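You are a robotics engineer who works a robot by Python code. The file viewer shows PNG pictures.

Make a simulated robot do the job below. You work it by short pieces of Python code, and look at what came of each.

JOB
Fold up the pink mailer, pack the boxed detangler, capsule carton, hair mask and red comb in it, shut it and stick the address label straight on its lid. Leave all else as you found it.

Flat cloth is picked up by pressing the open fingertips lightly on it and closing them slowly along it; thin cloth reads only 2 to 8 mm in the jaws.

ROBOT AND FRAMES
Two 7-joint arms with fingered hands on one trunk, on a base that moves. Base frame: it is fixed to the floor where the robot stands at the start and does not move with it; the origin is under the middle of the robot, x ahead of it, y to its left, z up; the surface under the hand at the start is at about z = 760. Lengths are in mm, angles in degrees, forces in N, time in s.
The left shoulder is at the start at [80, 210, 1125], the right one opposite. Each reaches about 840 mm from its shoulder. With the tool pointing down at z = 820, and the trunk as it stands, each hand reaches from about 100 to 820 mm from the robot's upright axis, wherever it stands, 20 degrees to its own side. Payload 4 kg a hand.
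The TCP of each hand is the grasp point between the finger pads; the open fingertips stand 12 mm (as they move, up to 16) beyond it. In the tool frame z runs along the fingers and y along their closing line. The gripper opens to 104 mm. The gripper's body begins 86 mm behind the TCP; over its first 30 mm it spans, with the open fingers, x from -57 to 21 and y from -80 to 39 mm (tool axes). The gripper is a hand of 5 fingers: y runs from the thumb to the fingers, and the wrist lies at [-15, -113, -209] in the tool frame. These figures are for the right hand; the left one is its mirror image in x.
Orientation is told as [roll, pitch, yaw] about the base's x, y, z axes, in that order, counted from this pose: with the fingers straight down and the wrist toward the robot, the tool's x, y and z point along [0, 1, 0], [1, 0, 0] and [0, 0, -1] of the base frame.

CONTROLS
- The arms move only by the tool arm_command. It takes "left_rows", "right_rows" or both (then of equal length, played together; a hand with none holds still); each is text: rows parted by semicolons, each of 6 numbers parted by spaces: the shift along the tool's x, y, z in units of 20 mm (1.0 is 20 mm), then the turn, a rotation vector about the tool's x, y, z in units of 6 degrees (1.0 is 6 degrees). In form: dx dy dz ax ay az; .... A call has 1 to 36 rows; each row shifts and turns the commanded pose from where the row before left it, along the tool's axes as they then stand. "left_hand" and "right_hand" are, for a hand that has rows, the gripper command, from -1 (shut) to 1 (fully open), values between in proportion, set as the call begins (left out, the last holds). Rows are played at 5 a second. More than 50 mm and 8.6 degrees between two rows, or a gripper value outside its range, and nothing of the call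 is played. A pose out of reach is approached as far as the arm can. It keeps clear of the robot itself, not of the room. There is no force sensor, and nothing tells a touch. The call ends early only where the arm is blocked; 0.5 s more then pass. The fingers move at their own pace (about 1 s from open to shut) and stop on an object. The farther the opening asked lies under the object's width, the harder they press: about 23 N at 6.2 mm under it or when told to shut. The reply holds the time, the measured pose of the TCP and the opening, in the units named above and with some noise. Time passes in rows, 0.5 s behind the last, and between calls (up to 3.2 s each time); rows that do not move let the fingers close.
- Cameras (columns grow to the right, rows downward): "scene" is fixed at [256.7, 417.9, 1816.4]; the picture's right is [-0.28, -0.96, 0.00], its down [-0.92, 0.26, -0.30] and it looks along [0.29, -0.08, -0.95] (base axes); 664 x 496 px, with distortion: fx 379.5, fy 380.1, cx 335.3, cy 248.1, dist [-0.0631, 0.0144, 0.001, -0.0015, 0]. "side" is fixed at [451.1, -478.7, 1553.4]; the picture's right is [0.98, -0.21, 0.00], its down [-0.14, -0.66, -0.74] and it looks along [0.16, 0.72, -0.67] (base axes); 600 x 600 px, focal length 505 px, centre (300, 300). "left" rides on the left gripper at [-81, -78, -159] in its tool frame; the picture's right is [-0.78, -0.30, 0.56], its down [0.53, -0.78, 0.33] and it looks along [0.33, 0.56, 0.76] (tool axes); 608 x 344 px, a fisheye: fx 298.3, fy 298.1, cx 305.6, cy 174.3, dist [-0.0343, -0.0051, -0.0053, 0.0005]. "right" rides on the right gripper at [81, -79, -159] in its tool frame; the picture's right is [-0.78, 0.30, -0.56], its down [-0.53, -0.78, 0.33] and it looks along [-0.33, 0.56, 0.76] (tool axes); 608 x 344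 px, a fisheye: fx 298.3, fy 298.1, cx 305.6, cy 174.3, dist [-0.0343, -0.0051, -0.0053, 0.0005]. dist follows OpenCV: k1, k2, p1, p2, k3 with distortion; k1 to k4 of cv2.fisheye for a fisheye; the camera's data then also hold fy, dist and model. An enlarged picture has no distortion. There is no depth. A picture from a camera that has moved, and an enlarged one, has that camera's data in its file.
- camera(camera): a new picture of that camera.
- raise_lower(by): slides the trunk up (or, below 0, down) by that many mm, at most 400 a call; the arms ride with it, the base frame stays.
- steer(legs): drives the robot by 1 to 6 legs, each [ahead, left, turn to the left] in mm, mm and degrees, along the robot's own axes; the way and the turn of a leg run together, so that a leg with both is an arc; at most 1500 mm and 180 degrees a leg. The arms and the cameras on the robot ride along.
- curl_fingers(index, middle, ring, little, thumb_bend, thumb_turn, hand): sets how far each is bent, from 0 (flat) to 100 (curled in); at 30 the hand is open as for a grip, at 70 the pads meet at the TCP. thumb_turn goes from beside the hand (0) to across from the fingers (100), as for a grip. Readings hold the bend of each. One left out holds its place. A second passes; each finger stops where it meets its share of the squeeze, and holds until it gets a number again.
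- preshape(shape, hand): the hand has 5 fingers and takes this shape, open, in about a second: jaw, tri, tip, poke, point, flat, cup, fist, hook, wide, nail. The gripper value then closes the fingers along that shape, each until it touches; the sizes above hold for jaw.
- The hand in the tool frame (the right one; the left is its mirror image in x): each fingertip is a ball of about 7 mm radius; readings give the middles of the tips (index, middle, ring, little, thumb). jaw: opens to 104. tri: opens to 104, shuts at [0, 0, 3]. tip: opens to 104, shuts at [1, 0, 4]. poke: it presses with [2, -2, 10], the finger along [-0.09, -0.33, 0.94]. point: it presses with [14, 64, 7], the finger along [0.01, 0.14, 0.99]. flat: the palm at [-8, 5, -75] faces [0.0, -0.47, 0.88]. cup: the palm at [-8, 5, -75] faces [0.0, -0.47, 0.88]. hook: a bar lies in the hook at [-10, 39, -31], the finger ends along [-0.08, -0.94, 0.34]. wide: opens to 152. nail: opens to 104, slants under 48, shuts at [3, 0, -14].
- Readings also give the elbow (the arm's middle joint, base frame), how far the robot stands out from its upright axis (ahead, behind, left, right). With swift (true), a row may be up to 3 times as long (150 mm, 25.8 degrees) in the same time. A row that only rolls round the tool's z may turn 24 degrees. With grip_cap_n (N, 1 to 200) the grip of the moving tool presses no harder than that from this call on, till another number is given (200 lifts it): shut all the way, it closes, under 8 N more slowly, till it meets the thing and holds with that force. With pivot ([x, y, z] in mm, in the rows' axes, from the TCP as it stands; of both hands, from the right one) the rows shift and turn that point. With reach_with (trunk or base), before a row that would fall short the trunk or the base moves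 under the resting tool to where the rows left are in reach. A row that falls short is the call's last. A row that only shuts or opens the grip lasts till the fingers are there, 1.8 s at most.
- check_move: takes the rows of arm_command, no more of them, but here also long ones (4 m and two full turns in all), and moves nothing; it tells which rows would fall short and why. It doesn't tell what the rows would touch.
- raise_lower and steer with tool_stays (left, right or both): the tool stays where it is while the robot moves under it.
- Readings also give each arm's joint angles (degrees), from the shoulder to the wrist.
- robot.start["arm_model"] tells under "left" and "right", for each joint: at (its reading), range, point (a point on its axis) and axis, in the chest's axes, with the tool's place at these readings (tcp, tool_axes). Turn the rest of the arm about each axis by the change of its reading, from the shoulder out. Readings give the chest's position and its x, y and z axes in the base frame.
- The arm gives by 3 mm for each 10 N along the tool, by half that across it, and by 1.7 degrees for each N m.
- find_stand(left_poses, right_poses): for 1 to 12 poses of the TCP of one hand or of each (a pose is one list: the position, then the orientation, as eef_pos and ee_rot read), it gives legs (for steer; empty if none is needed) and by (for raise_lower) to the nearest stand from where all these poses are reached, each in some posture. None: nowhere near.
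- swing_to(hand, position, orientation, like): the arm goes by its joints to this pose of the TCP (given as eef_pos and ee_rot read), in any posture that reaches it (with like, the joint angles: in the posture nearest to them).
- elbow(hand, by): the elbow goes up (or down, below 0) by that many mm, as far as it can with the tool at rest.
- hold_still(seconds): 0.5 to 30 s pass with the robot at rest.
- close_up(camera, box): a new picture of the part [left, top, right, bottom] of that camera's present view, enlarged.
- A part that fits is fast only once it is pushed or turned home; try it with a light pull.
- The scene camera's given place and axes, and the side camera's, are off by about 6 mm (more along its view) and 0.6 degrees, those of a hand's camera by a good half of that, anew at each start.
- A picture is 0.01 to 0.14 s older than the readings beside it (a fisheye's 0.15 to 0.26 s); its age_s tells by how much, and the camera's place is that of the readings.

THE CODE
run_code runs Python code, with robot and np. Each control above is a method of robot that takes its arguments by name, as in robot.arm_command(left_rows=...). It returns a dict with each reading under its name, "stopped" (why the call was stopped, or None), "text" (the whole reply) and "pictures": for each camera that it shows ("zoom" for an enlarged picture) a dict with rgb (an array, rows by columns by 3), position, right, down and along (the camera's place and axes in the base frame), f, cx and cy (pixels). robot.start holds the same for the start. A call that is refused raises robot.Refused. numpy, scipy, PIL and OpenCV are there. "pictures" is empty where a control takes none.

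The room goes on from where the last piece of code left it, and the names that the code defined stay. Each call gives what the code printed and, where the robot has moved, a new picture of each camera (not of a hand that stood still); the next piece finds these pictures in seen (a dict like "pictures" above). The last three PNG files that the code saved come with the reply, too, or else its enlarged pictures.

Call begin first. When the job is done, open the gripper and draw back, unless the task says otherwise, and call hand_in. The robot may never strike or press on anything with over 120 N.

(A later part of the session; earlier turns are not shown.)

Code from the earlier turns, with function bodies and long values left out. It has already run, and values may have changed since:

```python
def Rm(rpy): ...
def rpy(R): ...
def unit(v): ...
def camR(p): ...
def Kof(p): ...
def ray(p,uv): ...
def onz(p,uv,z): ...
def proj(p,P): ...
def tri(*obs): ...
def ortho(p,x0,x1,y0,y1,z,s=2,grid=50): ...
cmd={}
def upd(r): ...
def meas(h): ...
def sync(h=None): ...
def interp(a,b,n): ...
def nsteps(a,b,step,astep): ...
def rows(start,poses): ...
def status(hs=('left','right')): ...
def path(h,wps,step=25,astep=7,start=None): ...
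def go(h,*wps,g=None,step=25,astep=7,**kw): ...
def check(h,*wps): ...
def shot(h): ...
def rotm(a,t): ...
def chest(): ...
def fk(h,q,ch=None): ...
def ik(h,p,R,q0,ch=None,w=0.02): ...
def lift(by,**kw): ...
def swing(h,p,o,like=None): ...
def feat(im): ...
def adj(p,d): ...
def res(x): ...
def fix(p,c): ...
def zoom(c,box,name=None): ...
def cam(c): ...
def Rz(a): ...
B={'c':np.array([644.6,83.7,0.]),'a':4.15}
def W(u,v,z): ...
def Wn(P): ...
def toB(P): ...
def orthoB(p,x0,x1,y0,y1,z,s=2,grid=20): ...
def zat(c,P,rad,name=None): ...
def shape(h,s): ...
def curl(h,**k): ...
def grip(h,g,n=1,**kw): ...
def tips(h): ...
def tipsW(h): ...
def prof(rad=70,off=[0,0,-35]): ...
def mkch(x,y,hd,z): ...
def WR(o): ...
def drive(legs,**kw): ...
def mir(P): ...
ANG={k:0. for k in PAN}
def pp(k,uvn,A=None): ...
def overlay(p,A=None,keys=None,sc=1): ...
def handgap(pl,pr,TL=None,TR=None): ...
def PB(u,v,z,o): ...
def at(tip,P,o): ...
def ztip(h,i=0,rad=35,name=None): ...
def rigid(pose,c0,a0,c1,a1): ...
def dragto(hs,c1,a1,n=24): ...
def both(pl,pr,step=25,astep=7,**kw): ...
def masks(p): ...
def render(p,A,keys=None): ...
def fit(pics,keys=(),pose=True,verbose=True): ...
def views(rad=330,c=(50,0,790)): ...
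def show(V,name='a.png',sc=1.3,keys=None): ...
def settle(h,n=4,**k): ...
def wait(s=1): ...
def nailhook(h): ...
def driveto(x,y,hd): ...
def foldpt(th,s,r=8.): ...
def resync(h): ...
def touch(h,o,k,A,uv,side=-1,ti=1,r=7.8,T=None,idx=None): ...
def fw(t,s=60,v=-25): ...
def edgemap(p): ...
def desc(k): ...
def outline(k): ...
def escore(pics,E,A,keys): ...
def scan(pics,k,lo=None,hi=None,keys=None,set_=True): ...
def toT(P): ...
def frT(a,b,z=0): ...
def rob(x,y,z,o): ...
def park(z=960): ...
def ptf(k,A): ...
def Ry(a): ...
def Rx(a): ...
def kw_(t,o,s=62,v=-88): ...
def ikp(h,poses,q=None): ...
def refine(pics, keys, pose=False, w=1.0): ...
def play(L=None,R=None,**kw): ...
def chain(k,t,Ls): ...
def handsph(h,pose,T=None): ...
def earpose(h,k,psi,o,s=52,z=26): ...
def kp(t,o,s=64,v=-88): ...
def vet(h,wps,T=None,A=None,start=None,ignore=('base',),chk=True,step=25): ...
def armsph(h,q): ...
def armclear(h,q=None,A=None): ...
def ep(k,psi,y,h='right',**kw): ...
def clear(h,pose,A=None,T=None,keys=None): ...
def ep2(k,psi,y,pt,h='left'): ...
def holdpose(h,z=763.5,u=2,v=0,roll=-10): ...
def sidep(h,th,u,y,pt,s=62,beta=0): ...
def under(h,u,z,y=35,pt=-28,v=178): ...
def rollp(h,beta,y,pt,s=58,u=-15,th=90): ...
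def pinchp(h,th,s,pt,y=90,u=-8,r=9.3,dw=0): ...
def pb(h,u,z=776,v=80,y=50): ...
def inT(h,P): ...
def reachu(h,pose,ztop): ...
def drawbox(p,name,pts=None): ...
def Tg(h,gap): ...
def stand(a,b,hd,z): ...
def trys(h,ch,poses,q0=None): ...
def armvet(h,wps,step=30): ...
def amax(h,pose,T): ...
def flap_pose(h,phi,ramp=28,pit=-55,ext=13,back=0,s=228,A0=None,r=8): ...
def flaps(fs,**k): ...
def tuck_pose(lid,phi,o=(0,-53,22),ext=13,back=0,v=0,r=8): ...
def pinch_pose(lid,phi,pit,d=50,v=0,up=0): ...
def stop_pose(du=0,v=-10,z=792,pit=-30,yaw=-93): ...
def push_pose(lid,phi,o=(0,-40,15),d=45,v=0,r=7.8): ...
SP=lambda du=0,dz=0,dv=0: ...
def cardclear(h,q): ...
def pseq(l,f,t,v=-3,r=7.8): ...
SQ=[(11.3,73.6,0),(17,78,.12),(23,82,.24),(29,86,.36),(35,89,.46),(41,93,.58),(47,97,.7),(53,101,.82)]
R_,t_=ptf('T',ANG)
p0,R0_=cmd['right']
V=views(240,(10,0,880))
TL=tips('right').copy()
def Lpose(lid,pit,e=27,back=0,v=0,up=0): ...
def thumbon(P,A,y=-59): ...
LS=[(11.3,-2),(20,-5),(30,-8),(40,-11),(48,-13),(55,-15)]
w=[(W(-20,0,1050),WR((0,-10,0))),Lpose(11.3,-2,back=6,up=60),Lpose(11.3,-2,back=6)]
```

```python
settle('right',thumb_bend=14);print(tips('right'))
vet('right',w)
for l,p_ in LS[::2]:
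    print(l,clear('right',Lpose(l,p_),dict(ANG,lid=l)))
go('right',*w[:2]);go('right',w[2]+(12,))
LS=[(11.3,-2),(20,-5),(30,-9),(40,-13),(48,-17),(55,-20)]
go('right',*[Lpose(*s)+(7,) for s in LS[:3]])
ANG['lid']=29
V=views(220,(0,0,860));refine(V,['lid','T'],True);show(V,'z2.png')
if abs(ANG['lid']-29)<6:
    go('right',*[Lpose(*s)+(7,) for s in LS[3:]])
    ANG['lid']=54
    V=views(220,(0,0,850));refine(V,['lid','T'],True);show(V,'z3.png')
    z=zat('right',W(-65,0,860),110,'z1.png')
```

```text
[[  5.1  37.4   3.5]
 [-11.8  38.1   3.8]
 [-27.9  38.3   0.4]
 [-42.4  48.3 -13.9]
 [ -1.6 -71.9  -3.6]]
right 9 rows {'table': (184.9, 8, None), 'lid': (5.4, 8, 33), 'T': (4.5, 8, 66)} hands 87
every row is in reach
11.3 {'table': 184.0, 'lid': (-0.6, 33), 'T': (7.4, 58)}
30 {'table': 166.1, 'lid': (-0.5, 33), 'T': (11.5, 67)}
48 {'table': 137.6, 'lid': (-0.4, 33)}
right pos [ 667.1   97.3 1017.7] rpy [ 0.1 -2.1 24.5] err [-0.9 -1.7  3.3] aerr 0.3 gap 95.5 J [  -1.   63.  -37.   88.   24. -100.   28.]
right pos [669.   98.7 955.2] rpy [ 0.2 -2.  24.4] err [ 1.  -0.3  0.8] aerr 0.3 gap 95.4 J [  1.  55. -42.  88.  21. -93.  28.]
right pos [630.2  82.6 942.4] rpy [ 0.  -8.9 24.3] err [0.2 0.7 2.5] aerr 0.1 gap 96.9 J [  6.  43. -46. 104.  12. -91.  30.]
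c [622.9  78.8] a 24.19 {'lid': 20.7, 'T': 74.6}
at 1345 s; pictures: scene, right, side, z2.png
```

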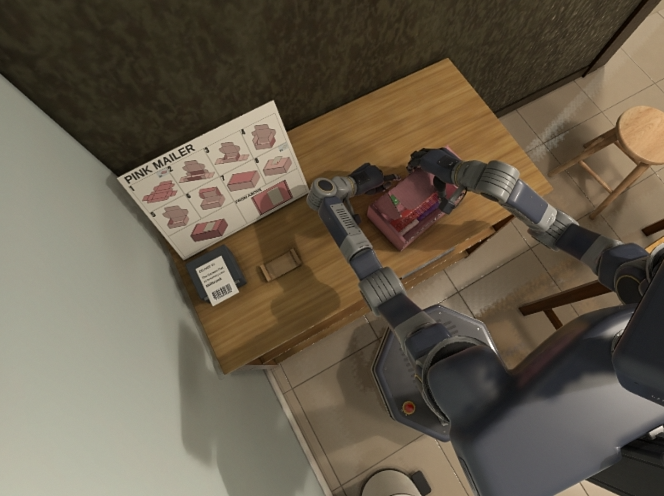

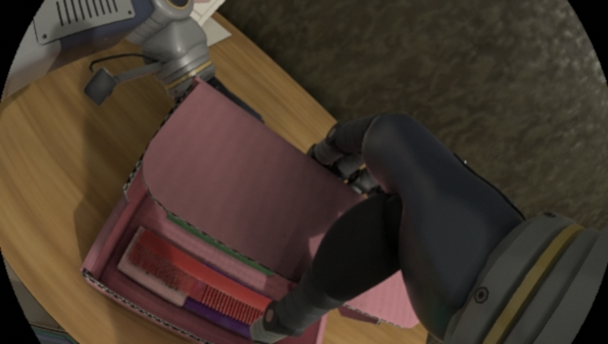

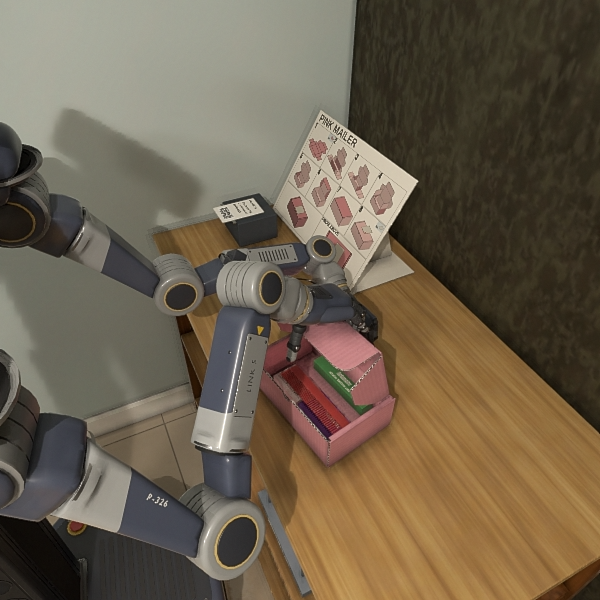

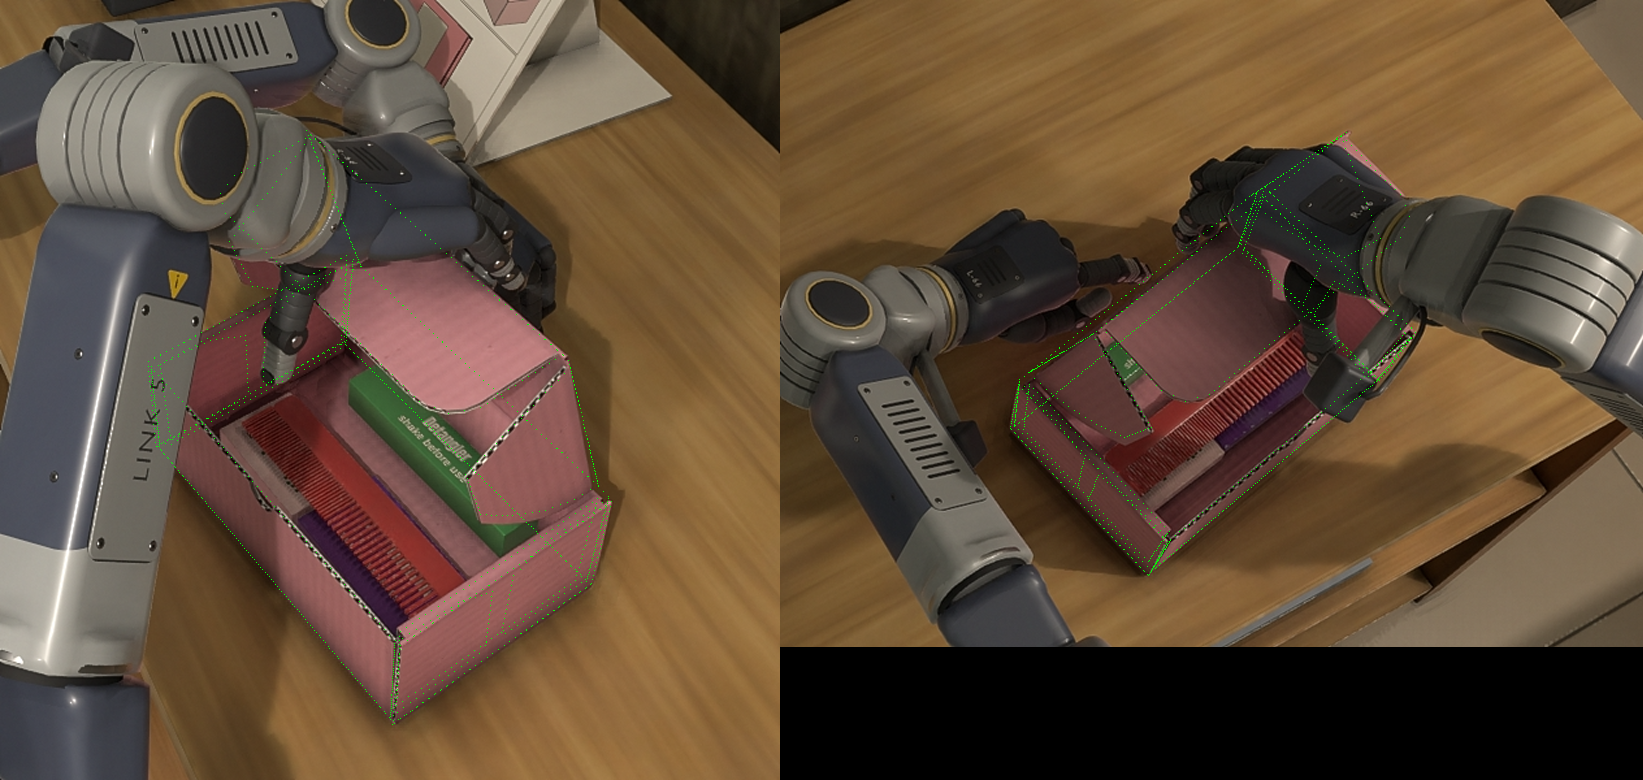

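```python
LS=[(23,-8,29),(27,-9,32),(31,-10,35),(36,-11,38),(41,-12,40)]
for s in LS[::2]:print(s,clear('right',Lpose(*s),dict(ANG,lid=s[0])))
go('right',*[Lpose(*s)+(5,) for s in LS])
ANG['lid']=36
V=views(220,(0,0,860));refine(V,['lid','T'],True);show(V,'z2.png')
```

```text
(23, -8, 29) {'table': 168.9, 'lid': (1.0, 51), 'T': (9.5, 66)}
(31, -10, 35) {'table': 154.4, 'lid': (1.0, 33), 'T': (6.6, 67)}
(41, -12, 40) {'table': 137.8, 'lid': (0.9, 33), 'T': (4.4, 67)}
right pos [608.5  71.4 922.2] rpy [ -0.1 -13.4  24.7] err [ 1.8 -0.1  5. ] aerr 1.5 gap 92.1 J [ 12.  34. -52. 111.   6. -85.  29.]
c [619.1  76.5] a 24.32 {'lid': 31.8, 'T': 73.8}
at 1347 s; pictures: scene, right, side, z2.png
```

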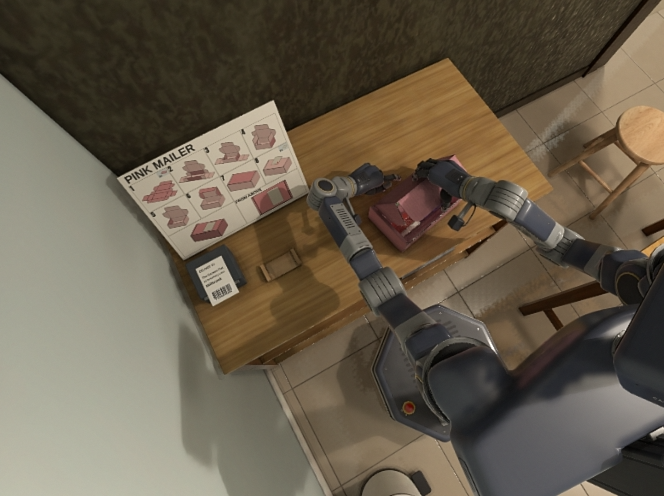

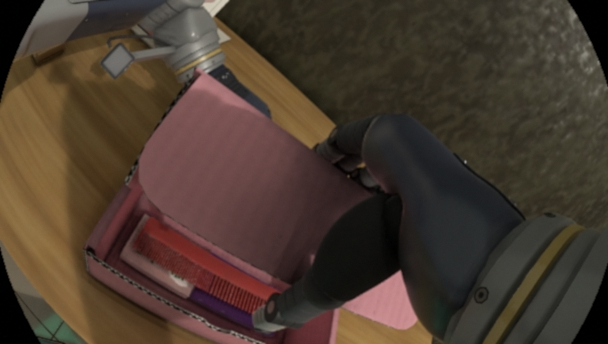

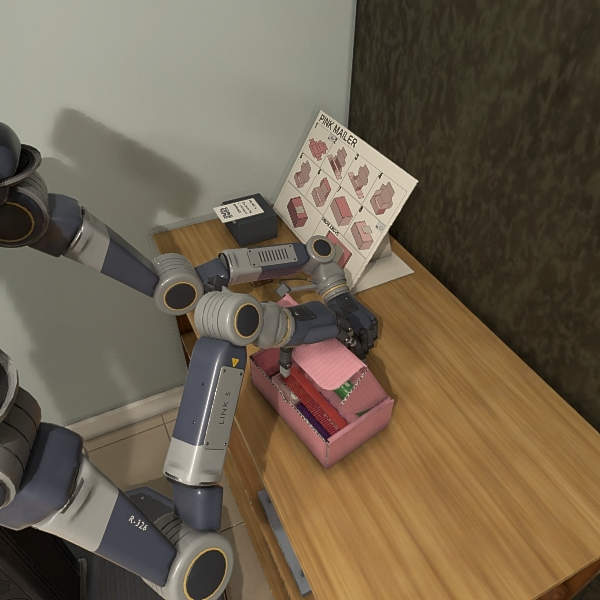

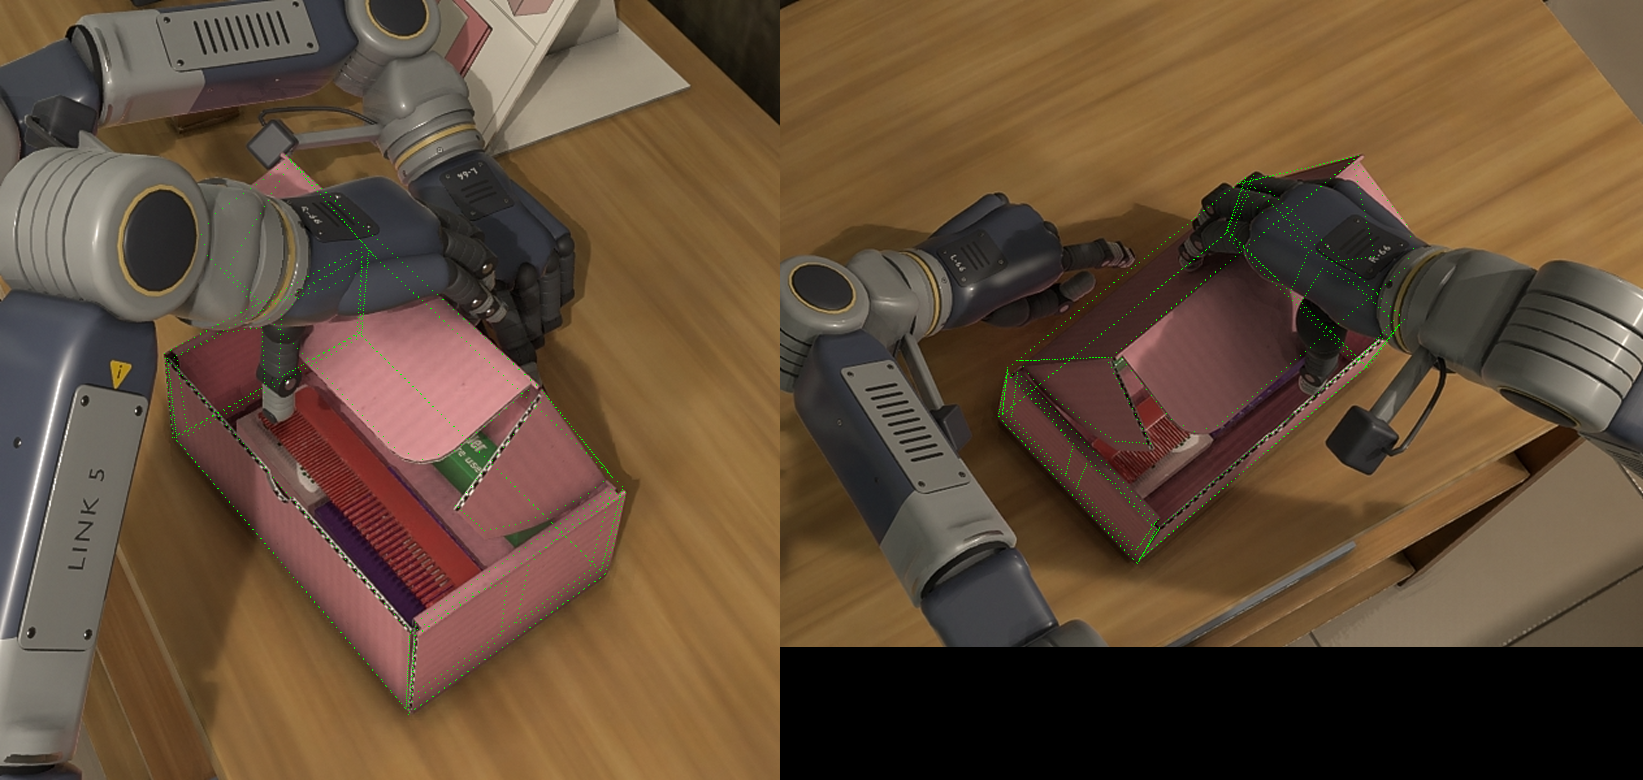

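```python
z=zat('side',W(45,-105,845),60,'z1.png');z2=zat('scene',W(45,105,845),60,'z2.png');z3=zat('left',W(45,105,845),45,'z3.png');print(tips('right'))
```

```text
[[  6.9  41.4   4. ]
 [-10.2  41.9   4. ]
 [-27.9  41.1  -0.4]
 [-42.4  48.3 -13.9]
 [ -1.2 -65.4  -1.1]]
at 1347 s; pictures: z1.png, z2.png, z3.png
```

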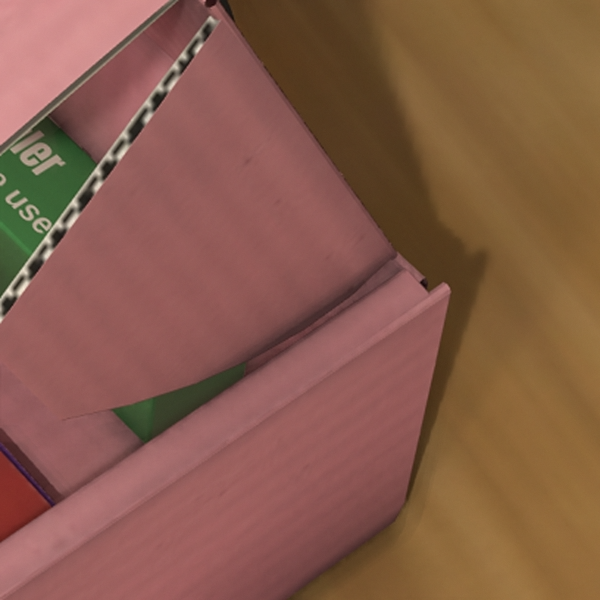

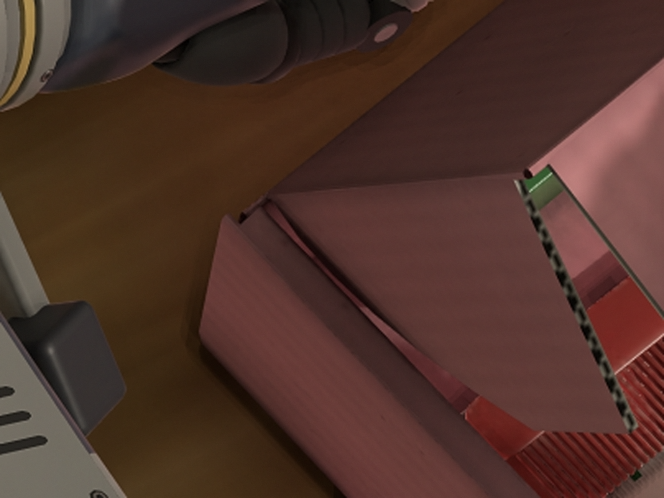

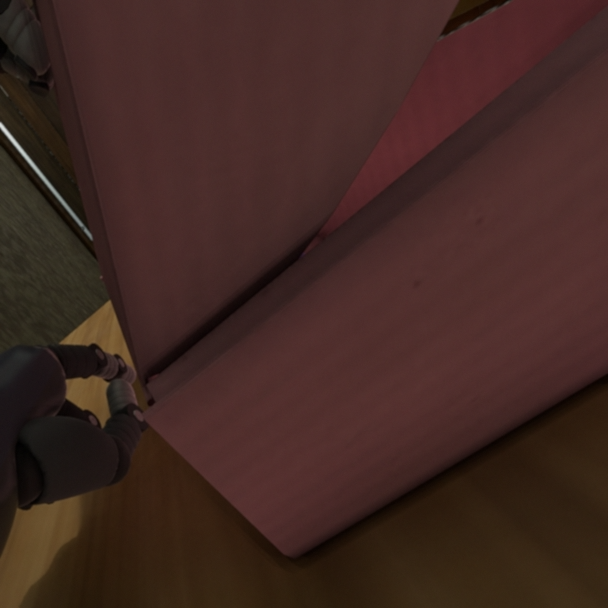

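```python
LS=[(44,-13,40),(49,-14,40),(54,-16,40),(59,-18,39)]
go('right',*[Lpose(*s)+(5,) for s in LS])
ANG['lid']=50
V=views(220,(0,0,850));refine(V,['lid','T'],True)
go('left',SP(du=-4,dv=-15)+(6,))
V=views(220,(0,0,850));refine(V,['lid','T'],True);show(V,'z2.png')
print(tips('right'));status(['right'])
R_,t_=ptf('lid',ANG);print('fingers on lid',((toB(tipsW('right')[:2])-t_)@R_).round(1))
R_,t_=ptf('T',ANG);print('thumb on tuck',((toB(tipsW('right')[4])-t_)@R_).round(1),'tuck tip',pp('T',(362,0)).round(1))
```

```text
right pos [583.5  58.6 895.4] rpy [ -0.2 -18.4  24.5] err [ 1.7 -1.   2.9] aerr 0.5 gap 86.4 J [ 21.  17. -58. 118.  -6. -75.  24.]
c [608.2  72.5] a 23.84 {'lid': 52.6, 'T': 82.8}
left pos [686.7 138.3 766.1] rpy [  0. -25. -73.] err [-0.5 -1.3  0.8] aerr 0.2 gap 96.0 J [  2.  39.   7.  47.  58. -84. -92.]
c [607.9  73. ] a 23.47 {'lid': 52.2, 'T': 82.7}
[[  4.9  39.    4. ]
 [-10.4  38.3   6.3]
 [-27.2  40.   -0.2]
 [-42.4  48.3 -13.9]
 [ -1.6 -63.2   0.2]]
right pos [582.   58.2 895.4] rpy [  0.2 -18.4  24.5] err [ 0.2 -1.4  2.9] aerr 0.5 gap 87.0 J [ 21.  17. -58. 118.  -6. -75.  24.]
fingers on lid [[244.    2.4  -6.3]
 [242.2 -12.9  -4.6]]
thumb on tuck [369.7  -5.9   0.1] tuck tip [-83.8   0.  880.5]
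at 1351 s; pictures: scene, right, left, side, z2.png
```

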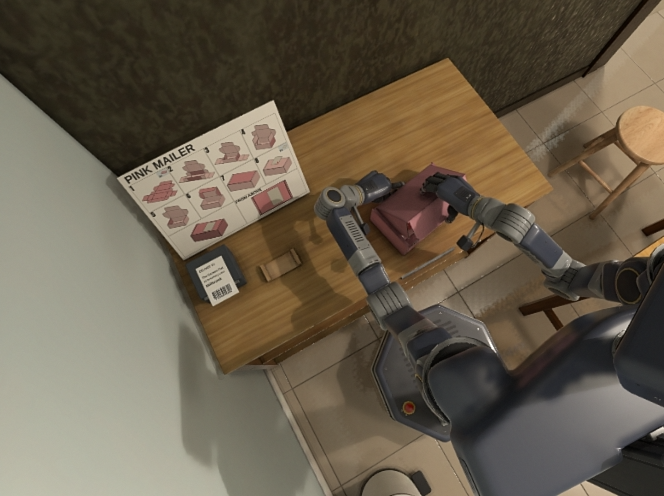

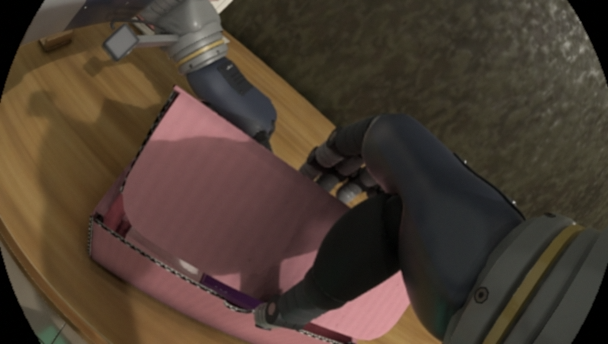

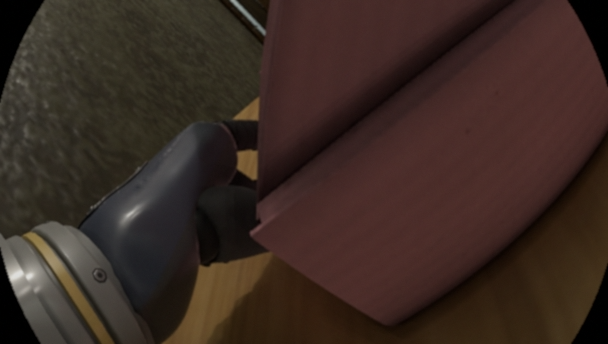

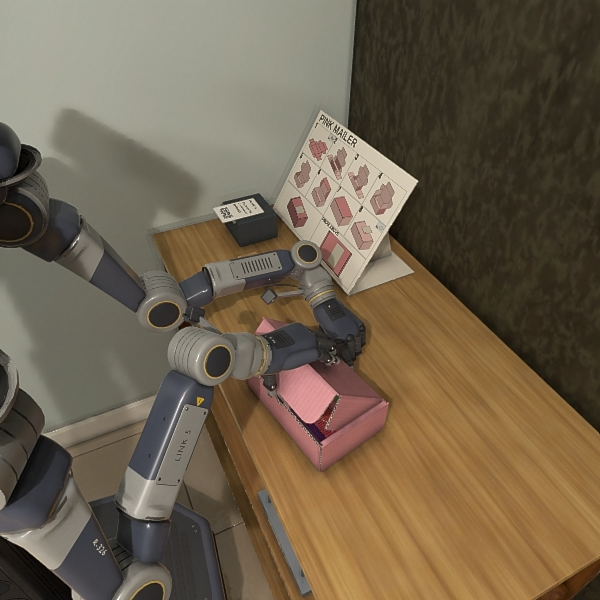

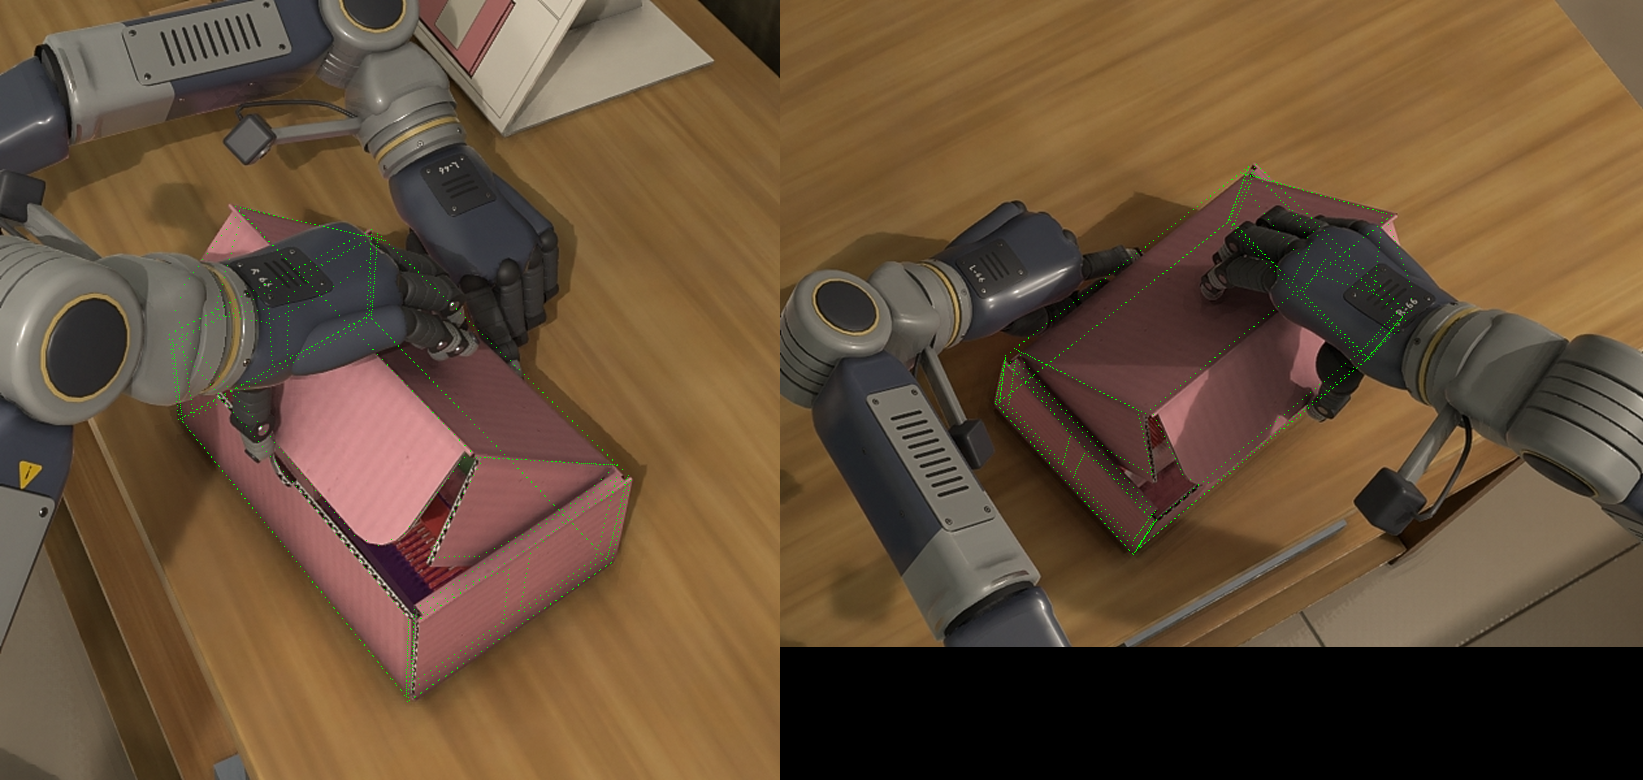

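```python
def rotabout(pose,Pw,deg):
    ax=Rz(B['a'])@[0,1,0];Q=rotm(ax,np.radians(deg));return (Pw+Q@(pose[0]-Pw),Q@pose[1])
curl('right',thumb_bend=14)
p0=cmd['right'];ft=p0[0]+p0[1]@[0,38,3.7]
play(R=[rotabout(p0,ft,d) for d in(3,6,9,12,14)])
def report():
    R_,t_=ptf('lid',ANG);print('fingers on lid',((toB(tipsW('right')[:2])-t_)@R_).round(1).tolist())
    R_,t_=ptf('T',ANG);print('thumb on tuck',((toB(tipsW('right')[4])-t_)@R_).round(1),'tuck tip',pp('T',(362,0)).round(1),'tips y',tips('right')[:,1])
V=views(220,(0,0,850));ANG['T']=78;refine(V,['lid','T'],True);report()
curl('right',thumb_bend=45)
V=views(220,(0,0,850));refine(V,['lid','T'],True);report();show(V,'z2.png')
```

```text
right pos [581.   58.  903.5] rpy [ 0.4 -4.2 24.5] err [ 0.1 -1.3  1.8] aerr 0.4 gap 102.1 J [ 11.  34. -50. 111.  10. -94.  28.]
c [606.4  71.4] a 23.82 {'lid': 54.0, 'T': 72.8}
fingers on lid [[241.3, 4.8, -9.4], [240.3, -11.2, -8.3]]
thumb on tuck [361.8  -8.2 -23.9] tuck tip [-92.9   0.  885.1] tips y [ 39.1  38.9  39.3  48.3 -77.3]
c [606.4  71. ] a 23.82 {'lid': 52.5, 'T': 90.8}
fingers on lid [[242.4, 5.2, -6.5], [240.5, -11.8, -6.6]]
thumb on tuck [330.8  -0.9  -6.6] tuck tip [-76.6   0.  872.7] tips y [ 38.6  39.8  39.3  48.3 -33. ]
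at 1356 s; pictures: scene, right, left, side, z2.png
```

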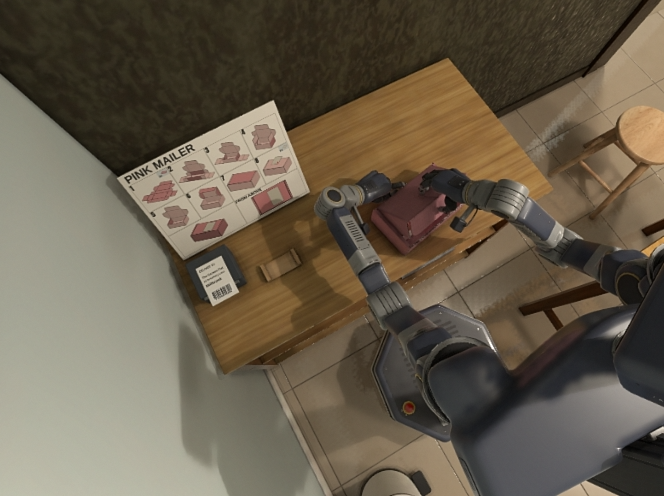

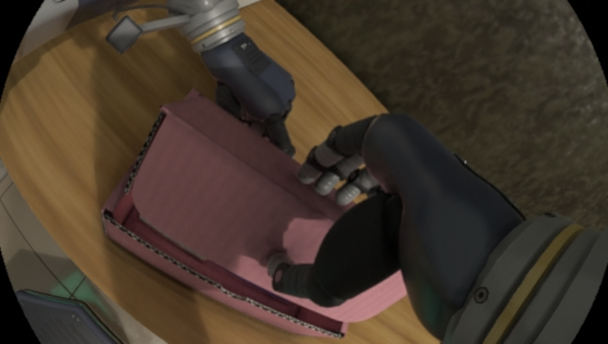

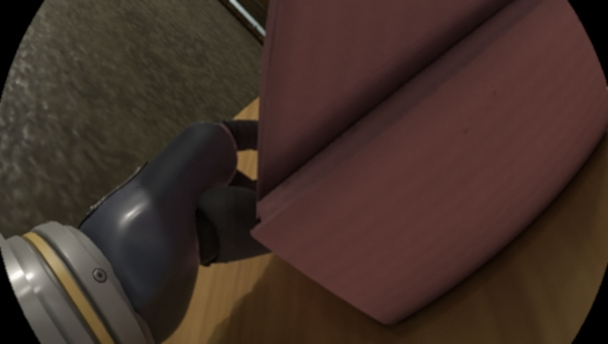

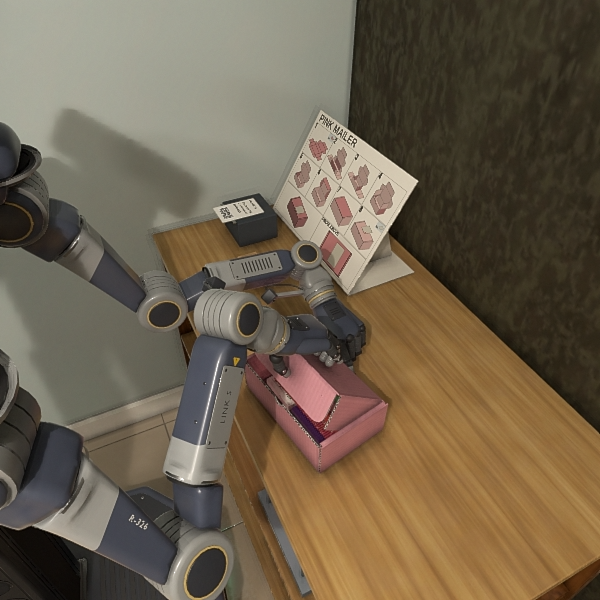

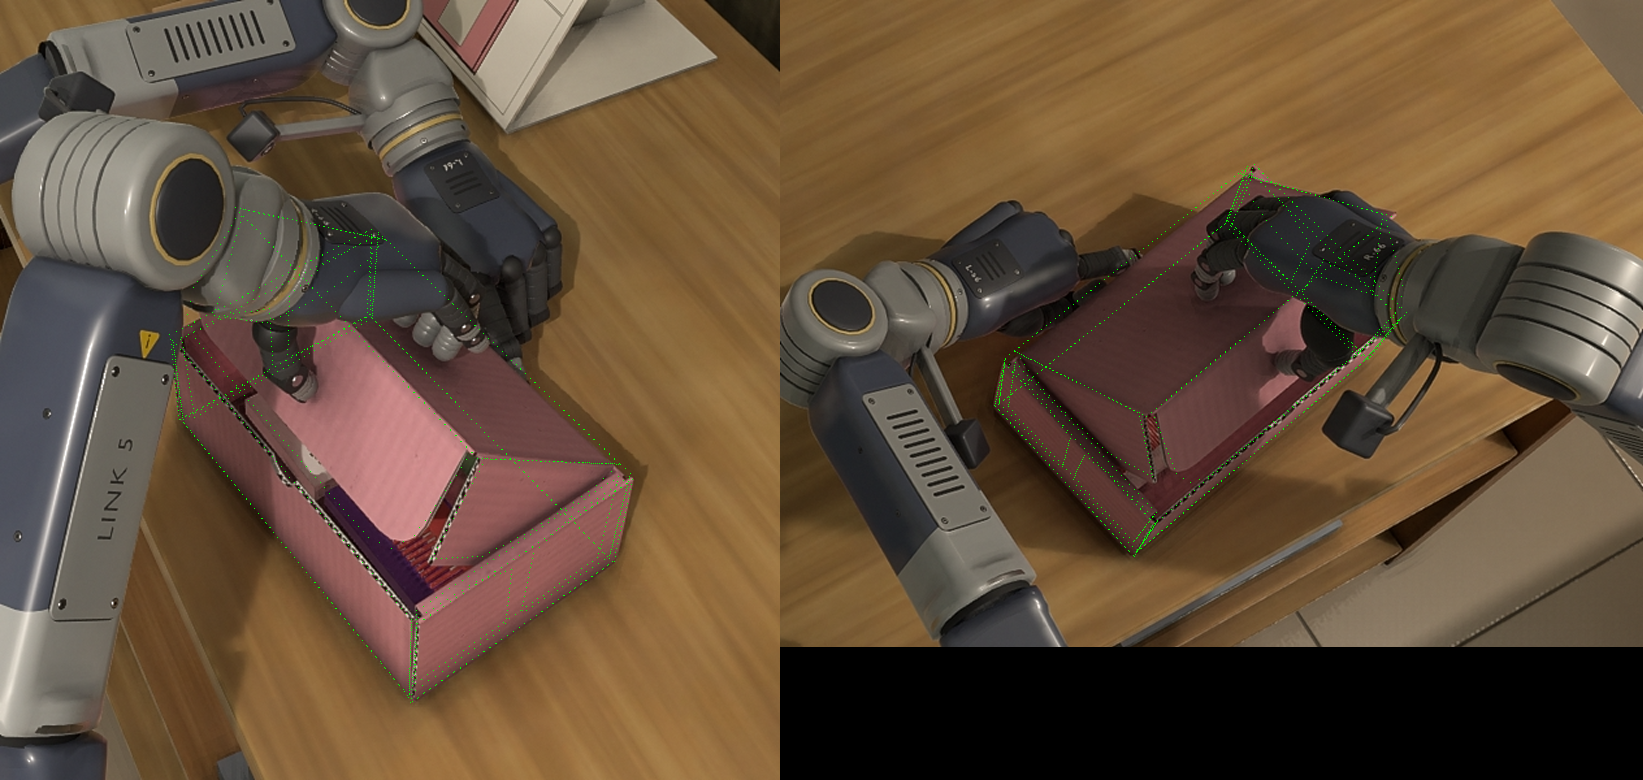

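```python
Hw=W(*pp('lid',(150,0)))
p0=cmd['right'];play(R=[rotabout(p0,Hw,-d) for d in(2,4,6)])
curl('right',thumb_bend=53)
ANG['lid']=58;ANG['T']=102
V=views(200,(0,0,850));refine(V,['lid','T'],True);report()
tb=53
for i in range(2):
    if pp('T',(362,0))[0]<-65.5:
        tb+=3;curl('right',thumb_bend=tb);V=views(200,(0,0,850));refine(V,['lid','T'],True);report()
show(V,'z1.png')
if pp('T',(362,0))[0]>=-66.5:
    Hw=W(*pp('lid',(150,0)));p0=cmd['right']
    play(R=[rotabout(p0,Hw,-d) for d in(3,6,9,12)])
    ANG['lid']+=12
    V=views(200,(0,0,850));refine(V,['lid','T'],True);report();show(V,'z2.png')
    z=zat('right',W(-70,30,845),90,'z3.png')
```

```text
right pos [577.5  55.7 890.9] rpy [ 0.3 -9.9 24.7] err [ 2.1 -1.1  0.4] aerr 0.5 gap 75.5 J [ 16.  25. -54. 115.   2. -86.  26.]
c [606.4  71. ] a 23.64 {'lid': 58.8, 'T': 100.5}
fingers on lid [[239.3, 4.9, -7.2], [238.1, -11.0, -7.1]]
thumb on tuck [336.4  -4.7 -16.1] tuck tip [-68.7   0.  850.1] tips y [ 38.6  39.   39.3  48.3 -42.1]
c [606.7  70.7] a 23.68 {'lid': 58.8, 'T': 88.5}
fingers on lid [[239.2, 4.5, -5.8], [238.5, -11.5, -6.1]]
thumb on tuck [331.7  -2.7   0.3] tuck tip [-81.8   0.  857.5] tips y [ 37.9  38.3  39.3  48.3 -32.3]
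c [606.7  70.7] a 23.68 {'lid': 58.4, 'T': 87.8}
fingers on lid [[240.1, 6.0, -7.2], [238.4, -11.3, -5.4]]
thumb on tuck [330.1  -2.7   3.7] tuck tip [-82.4   0.  859. ] tips y [ 39.   38.6  39.3  48.3 -28.4]
at 1360 s; pictures: scene, right, side, z1.png
```

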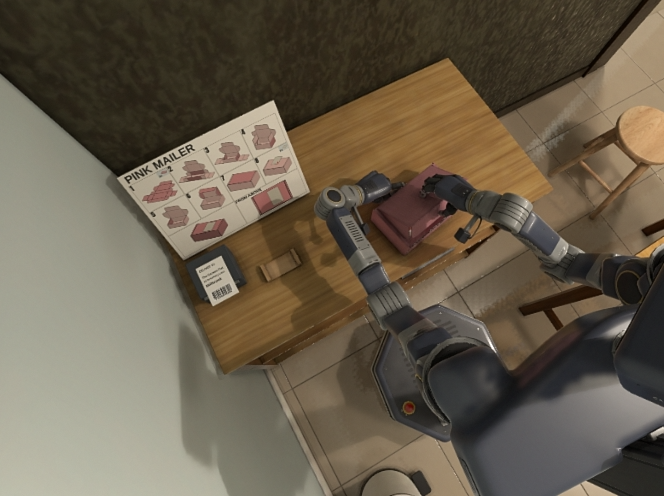

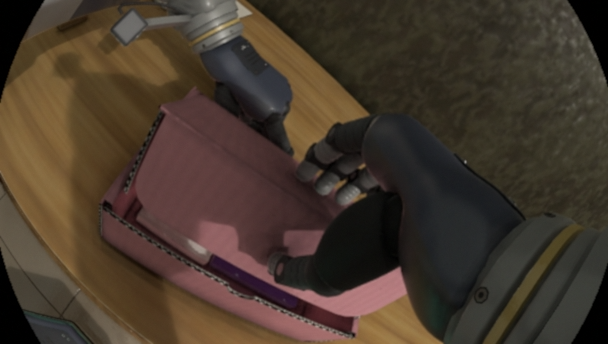

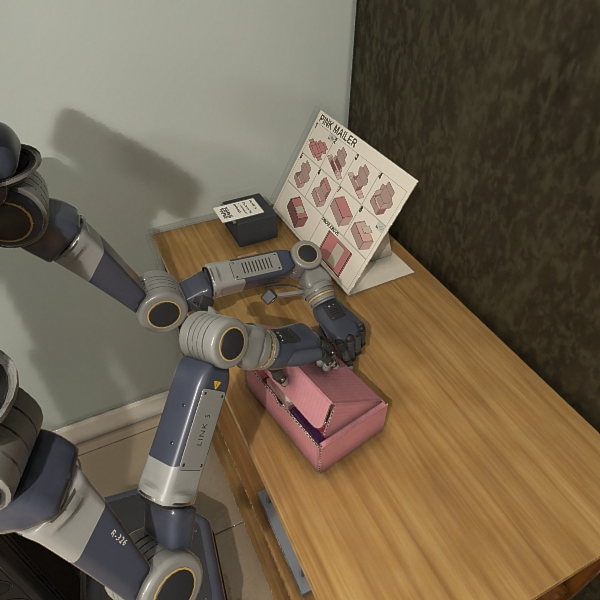

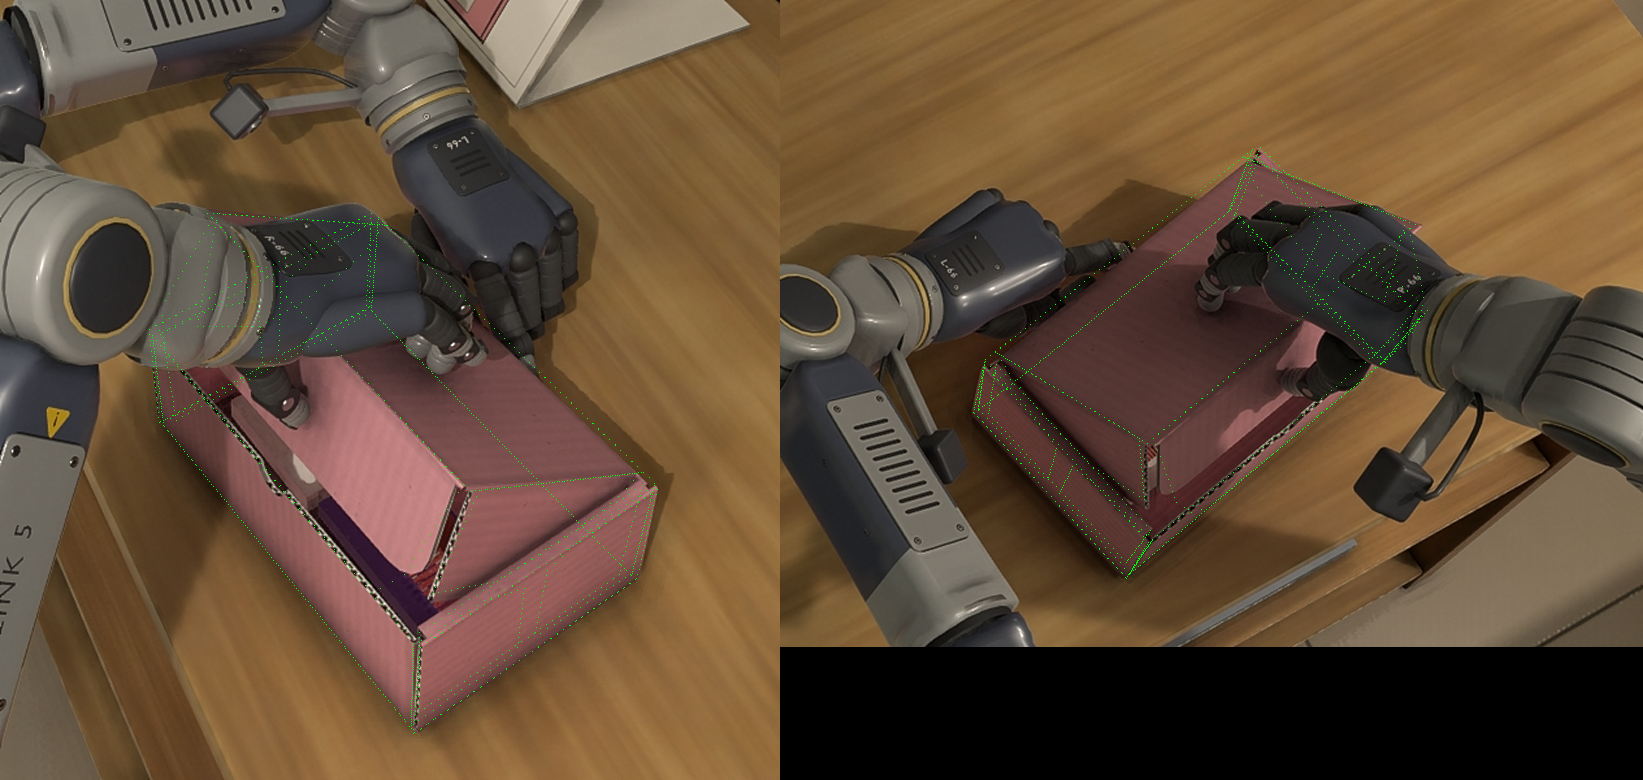

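```python
V=[zat('side',W(-50,-70,870),75),zat('scene',W(-50,70,870),75),zat('right',W(-60,60,860),75)]
scan(V,'T',85,120);report();show(V,'z1.png',sc=1,keys=['T','F','lid'])
```

```text
T [(87.5, 0.45), (91.5, 0.38), (93.0, 0.38)]
fingers on lid [[240.1, 6.0, -7.2], [238.4, -11.3, -5.4]]
thumb on tuck [330.   -2.7   3.9] tuck tip [-82.7   0.  859.2] tips y [ 39.   38.6  39.3  48.3 -28.4]
at 1360 s; pictures: z1.png
```

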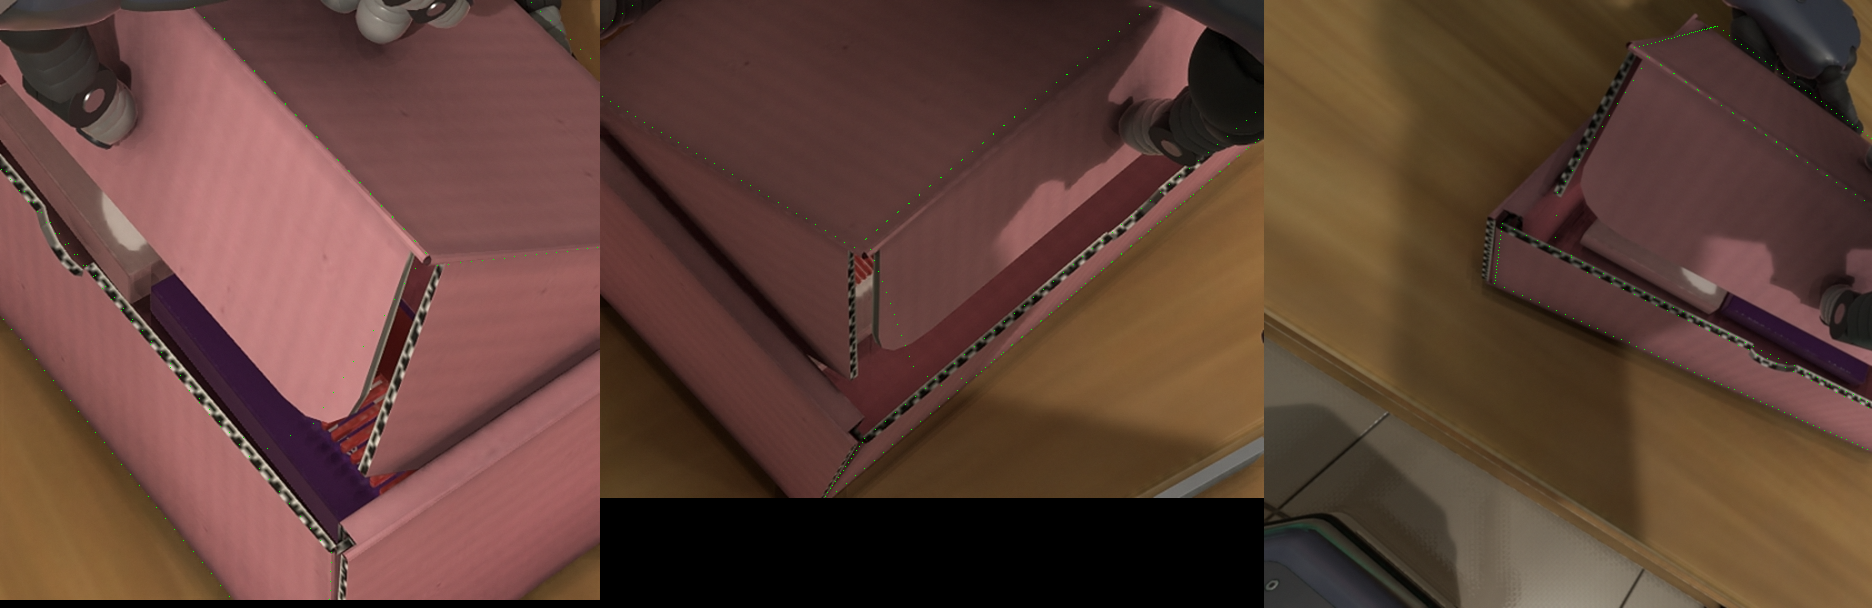

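```python
def line_uz(obs):
    A=[];b=[]
    for p,uv in obs:
        o=toB(np.array(p['position'],float));d=Rz(B['a']).T@ray(p,uv)[0]
        n=unit(np.array([-d[2],d[0]]));A.append(n);b.append(n@o[[0,2]])
    return np.linalg.lstsq(np.array(A),np.array(b),rcond=None)[0]
print(line_uz([(V[0],(110,193)),(V[0],(298,408)),(V[1],(322,340)),(V[1],(450,232))]))
print('F top',line_uz([(V[0],(150,335)),(V[0],(300,513)),(V[1],(320,396)),(V[1],(480,258))]))
for t in(100,103,106):
    ANG['T']=t;print(t,pp('T',(362,0)).round(1))
ANG['T']=103;show(V,'z1.png',sc=1,keys=['T'])
```

```text
[-64.6 859.3]
F top [-74.7 842.3]
100 [-69.2   0.  851.2]
103 [-65.7   0.  849.8]
106 [-62.2   0.  848.5]
at 1360 s; pictures: z1.png
```

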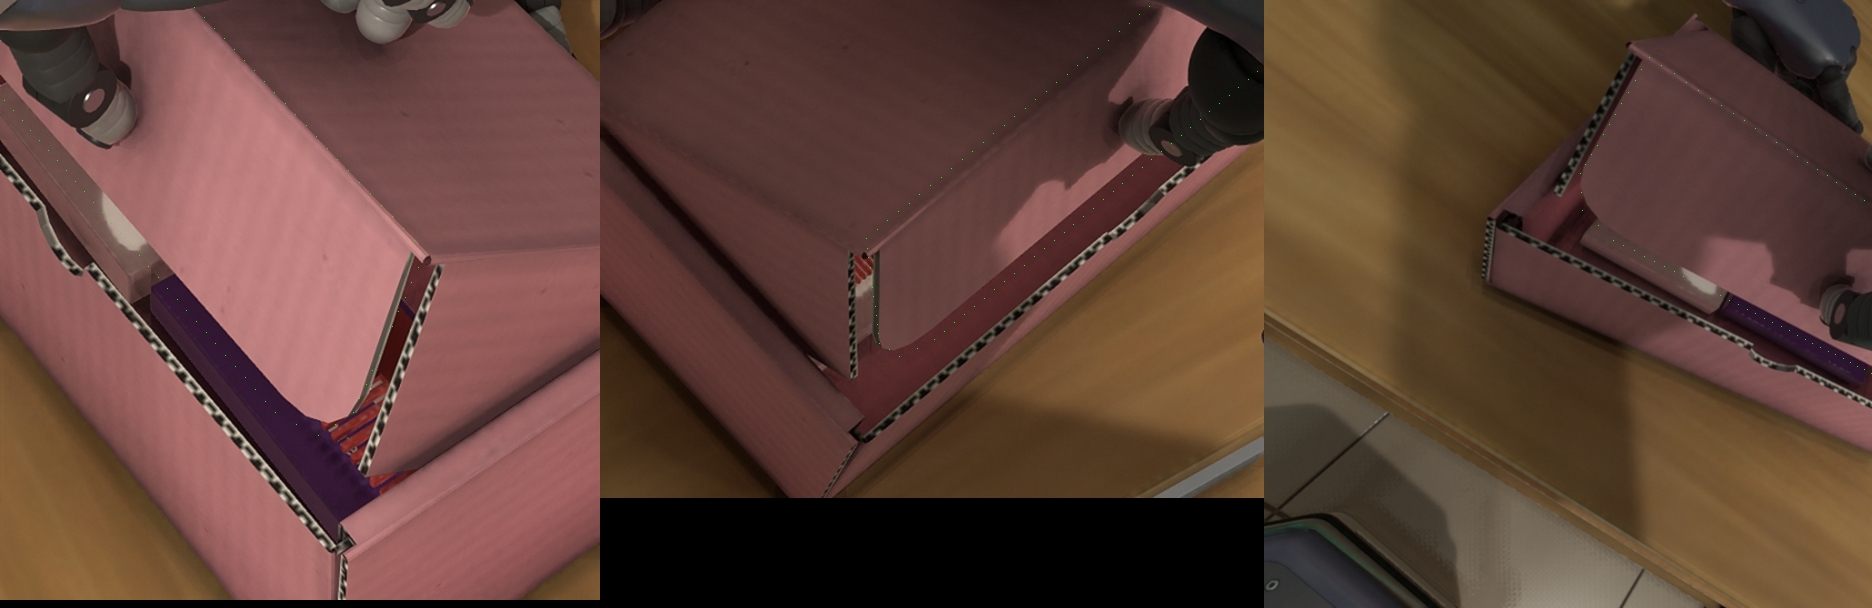

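```python
Hw=W(*pp('lid',(150,0)));p0=cmd['right']
play(R=[rotabout(p0,Hw,-d) for d in(3,6,9,11,13)])
ANG['lid']=71
V=[zat('side',W(-50,-70,860),85),zat('scene',W(-50,70,860),85),zat('right',W(-60,60,850),75)]
scan(V,'lid',60,80,keys=['lid']);report();show(V,'z1.png',sc=1,keys=['lid'])
```

```text
right pos [566.9  51.2 866.2] rpy [  0.  -23.2  24.8] err [-0.3 -2.1  1.9] aerr 0.5 gap 51.9 J [ 30.  -4. -60. 119. -13. -58.  10.]
lid [(73.5, 0.18), (72.0, 0.15), (78.0, 0.14)]
fingers on lid [[241.6, 4.6, -10.4], [239.8, -11.2, -10.1]]
thumb on tuck [323.6  -1.6  -8.1] tuck tip [-63.9   0.  812.6] tips y [ 39.   39.9  39.3  48.3 -27.4]
at 1361 s; pictures: scene, right, side, z1.png
```

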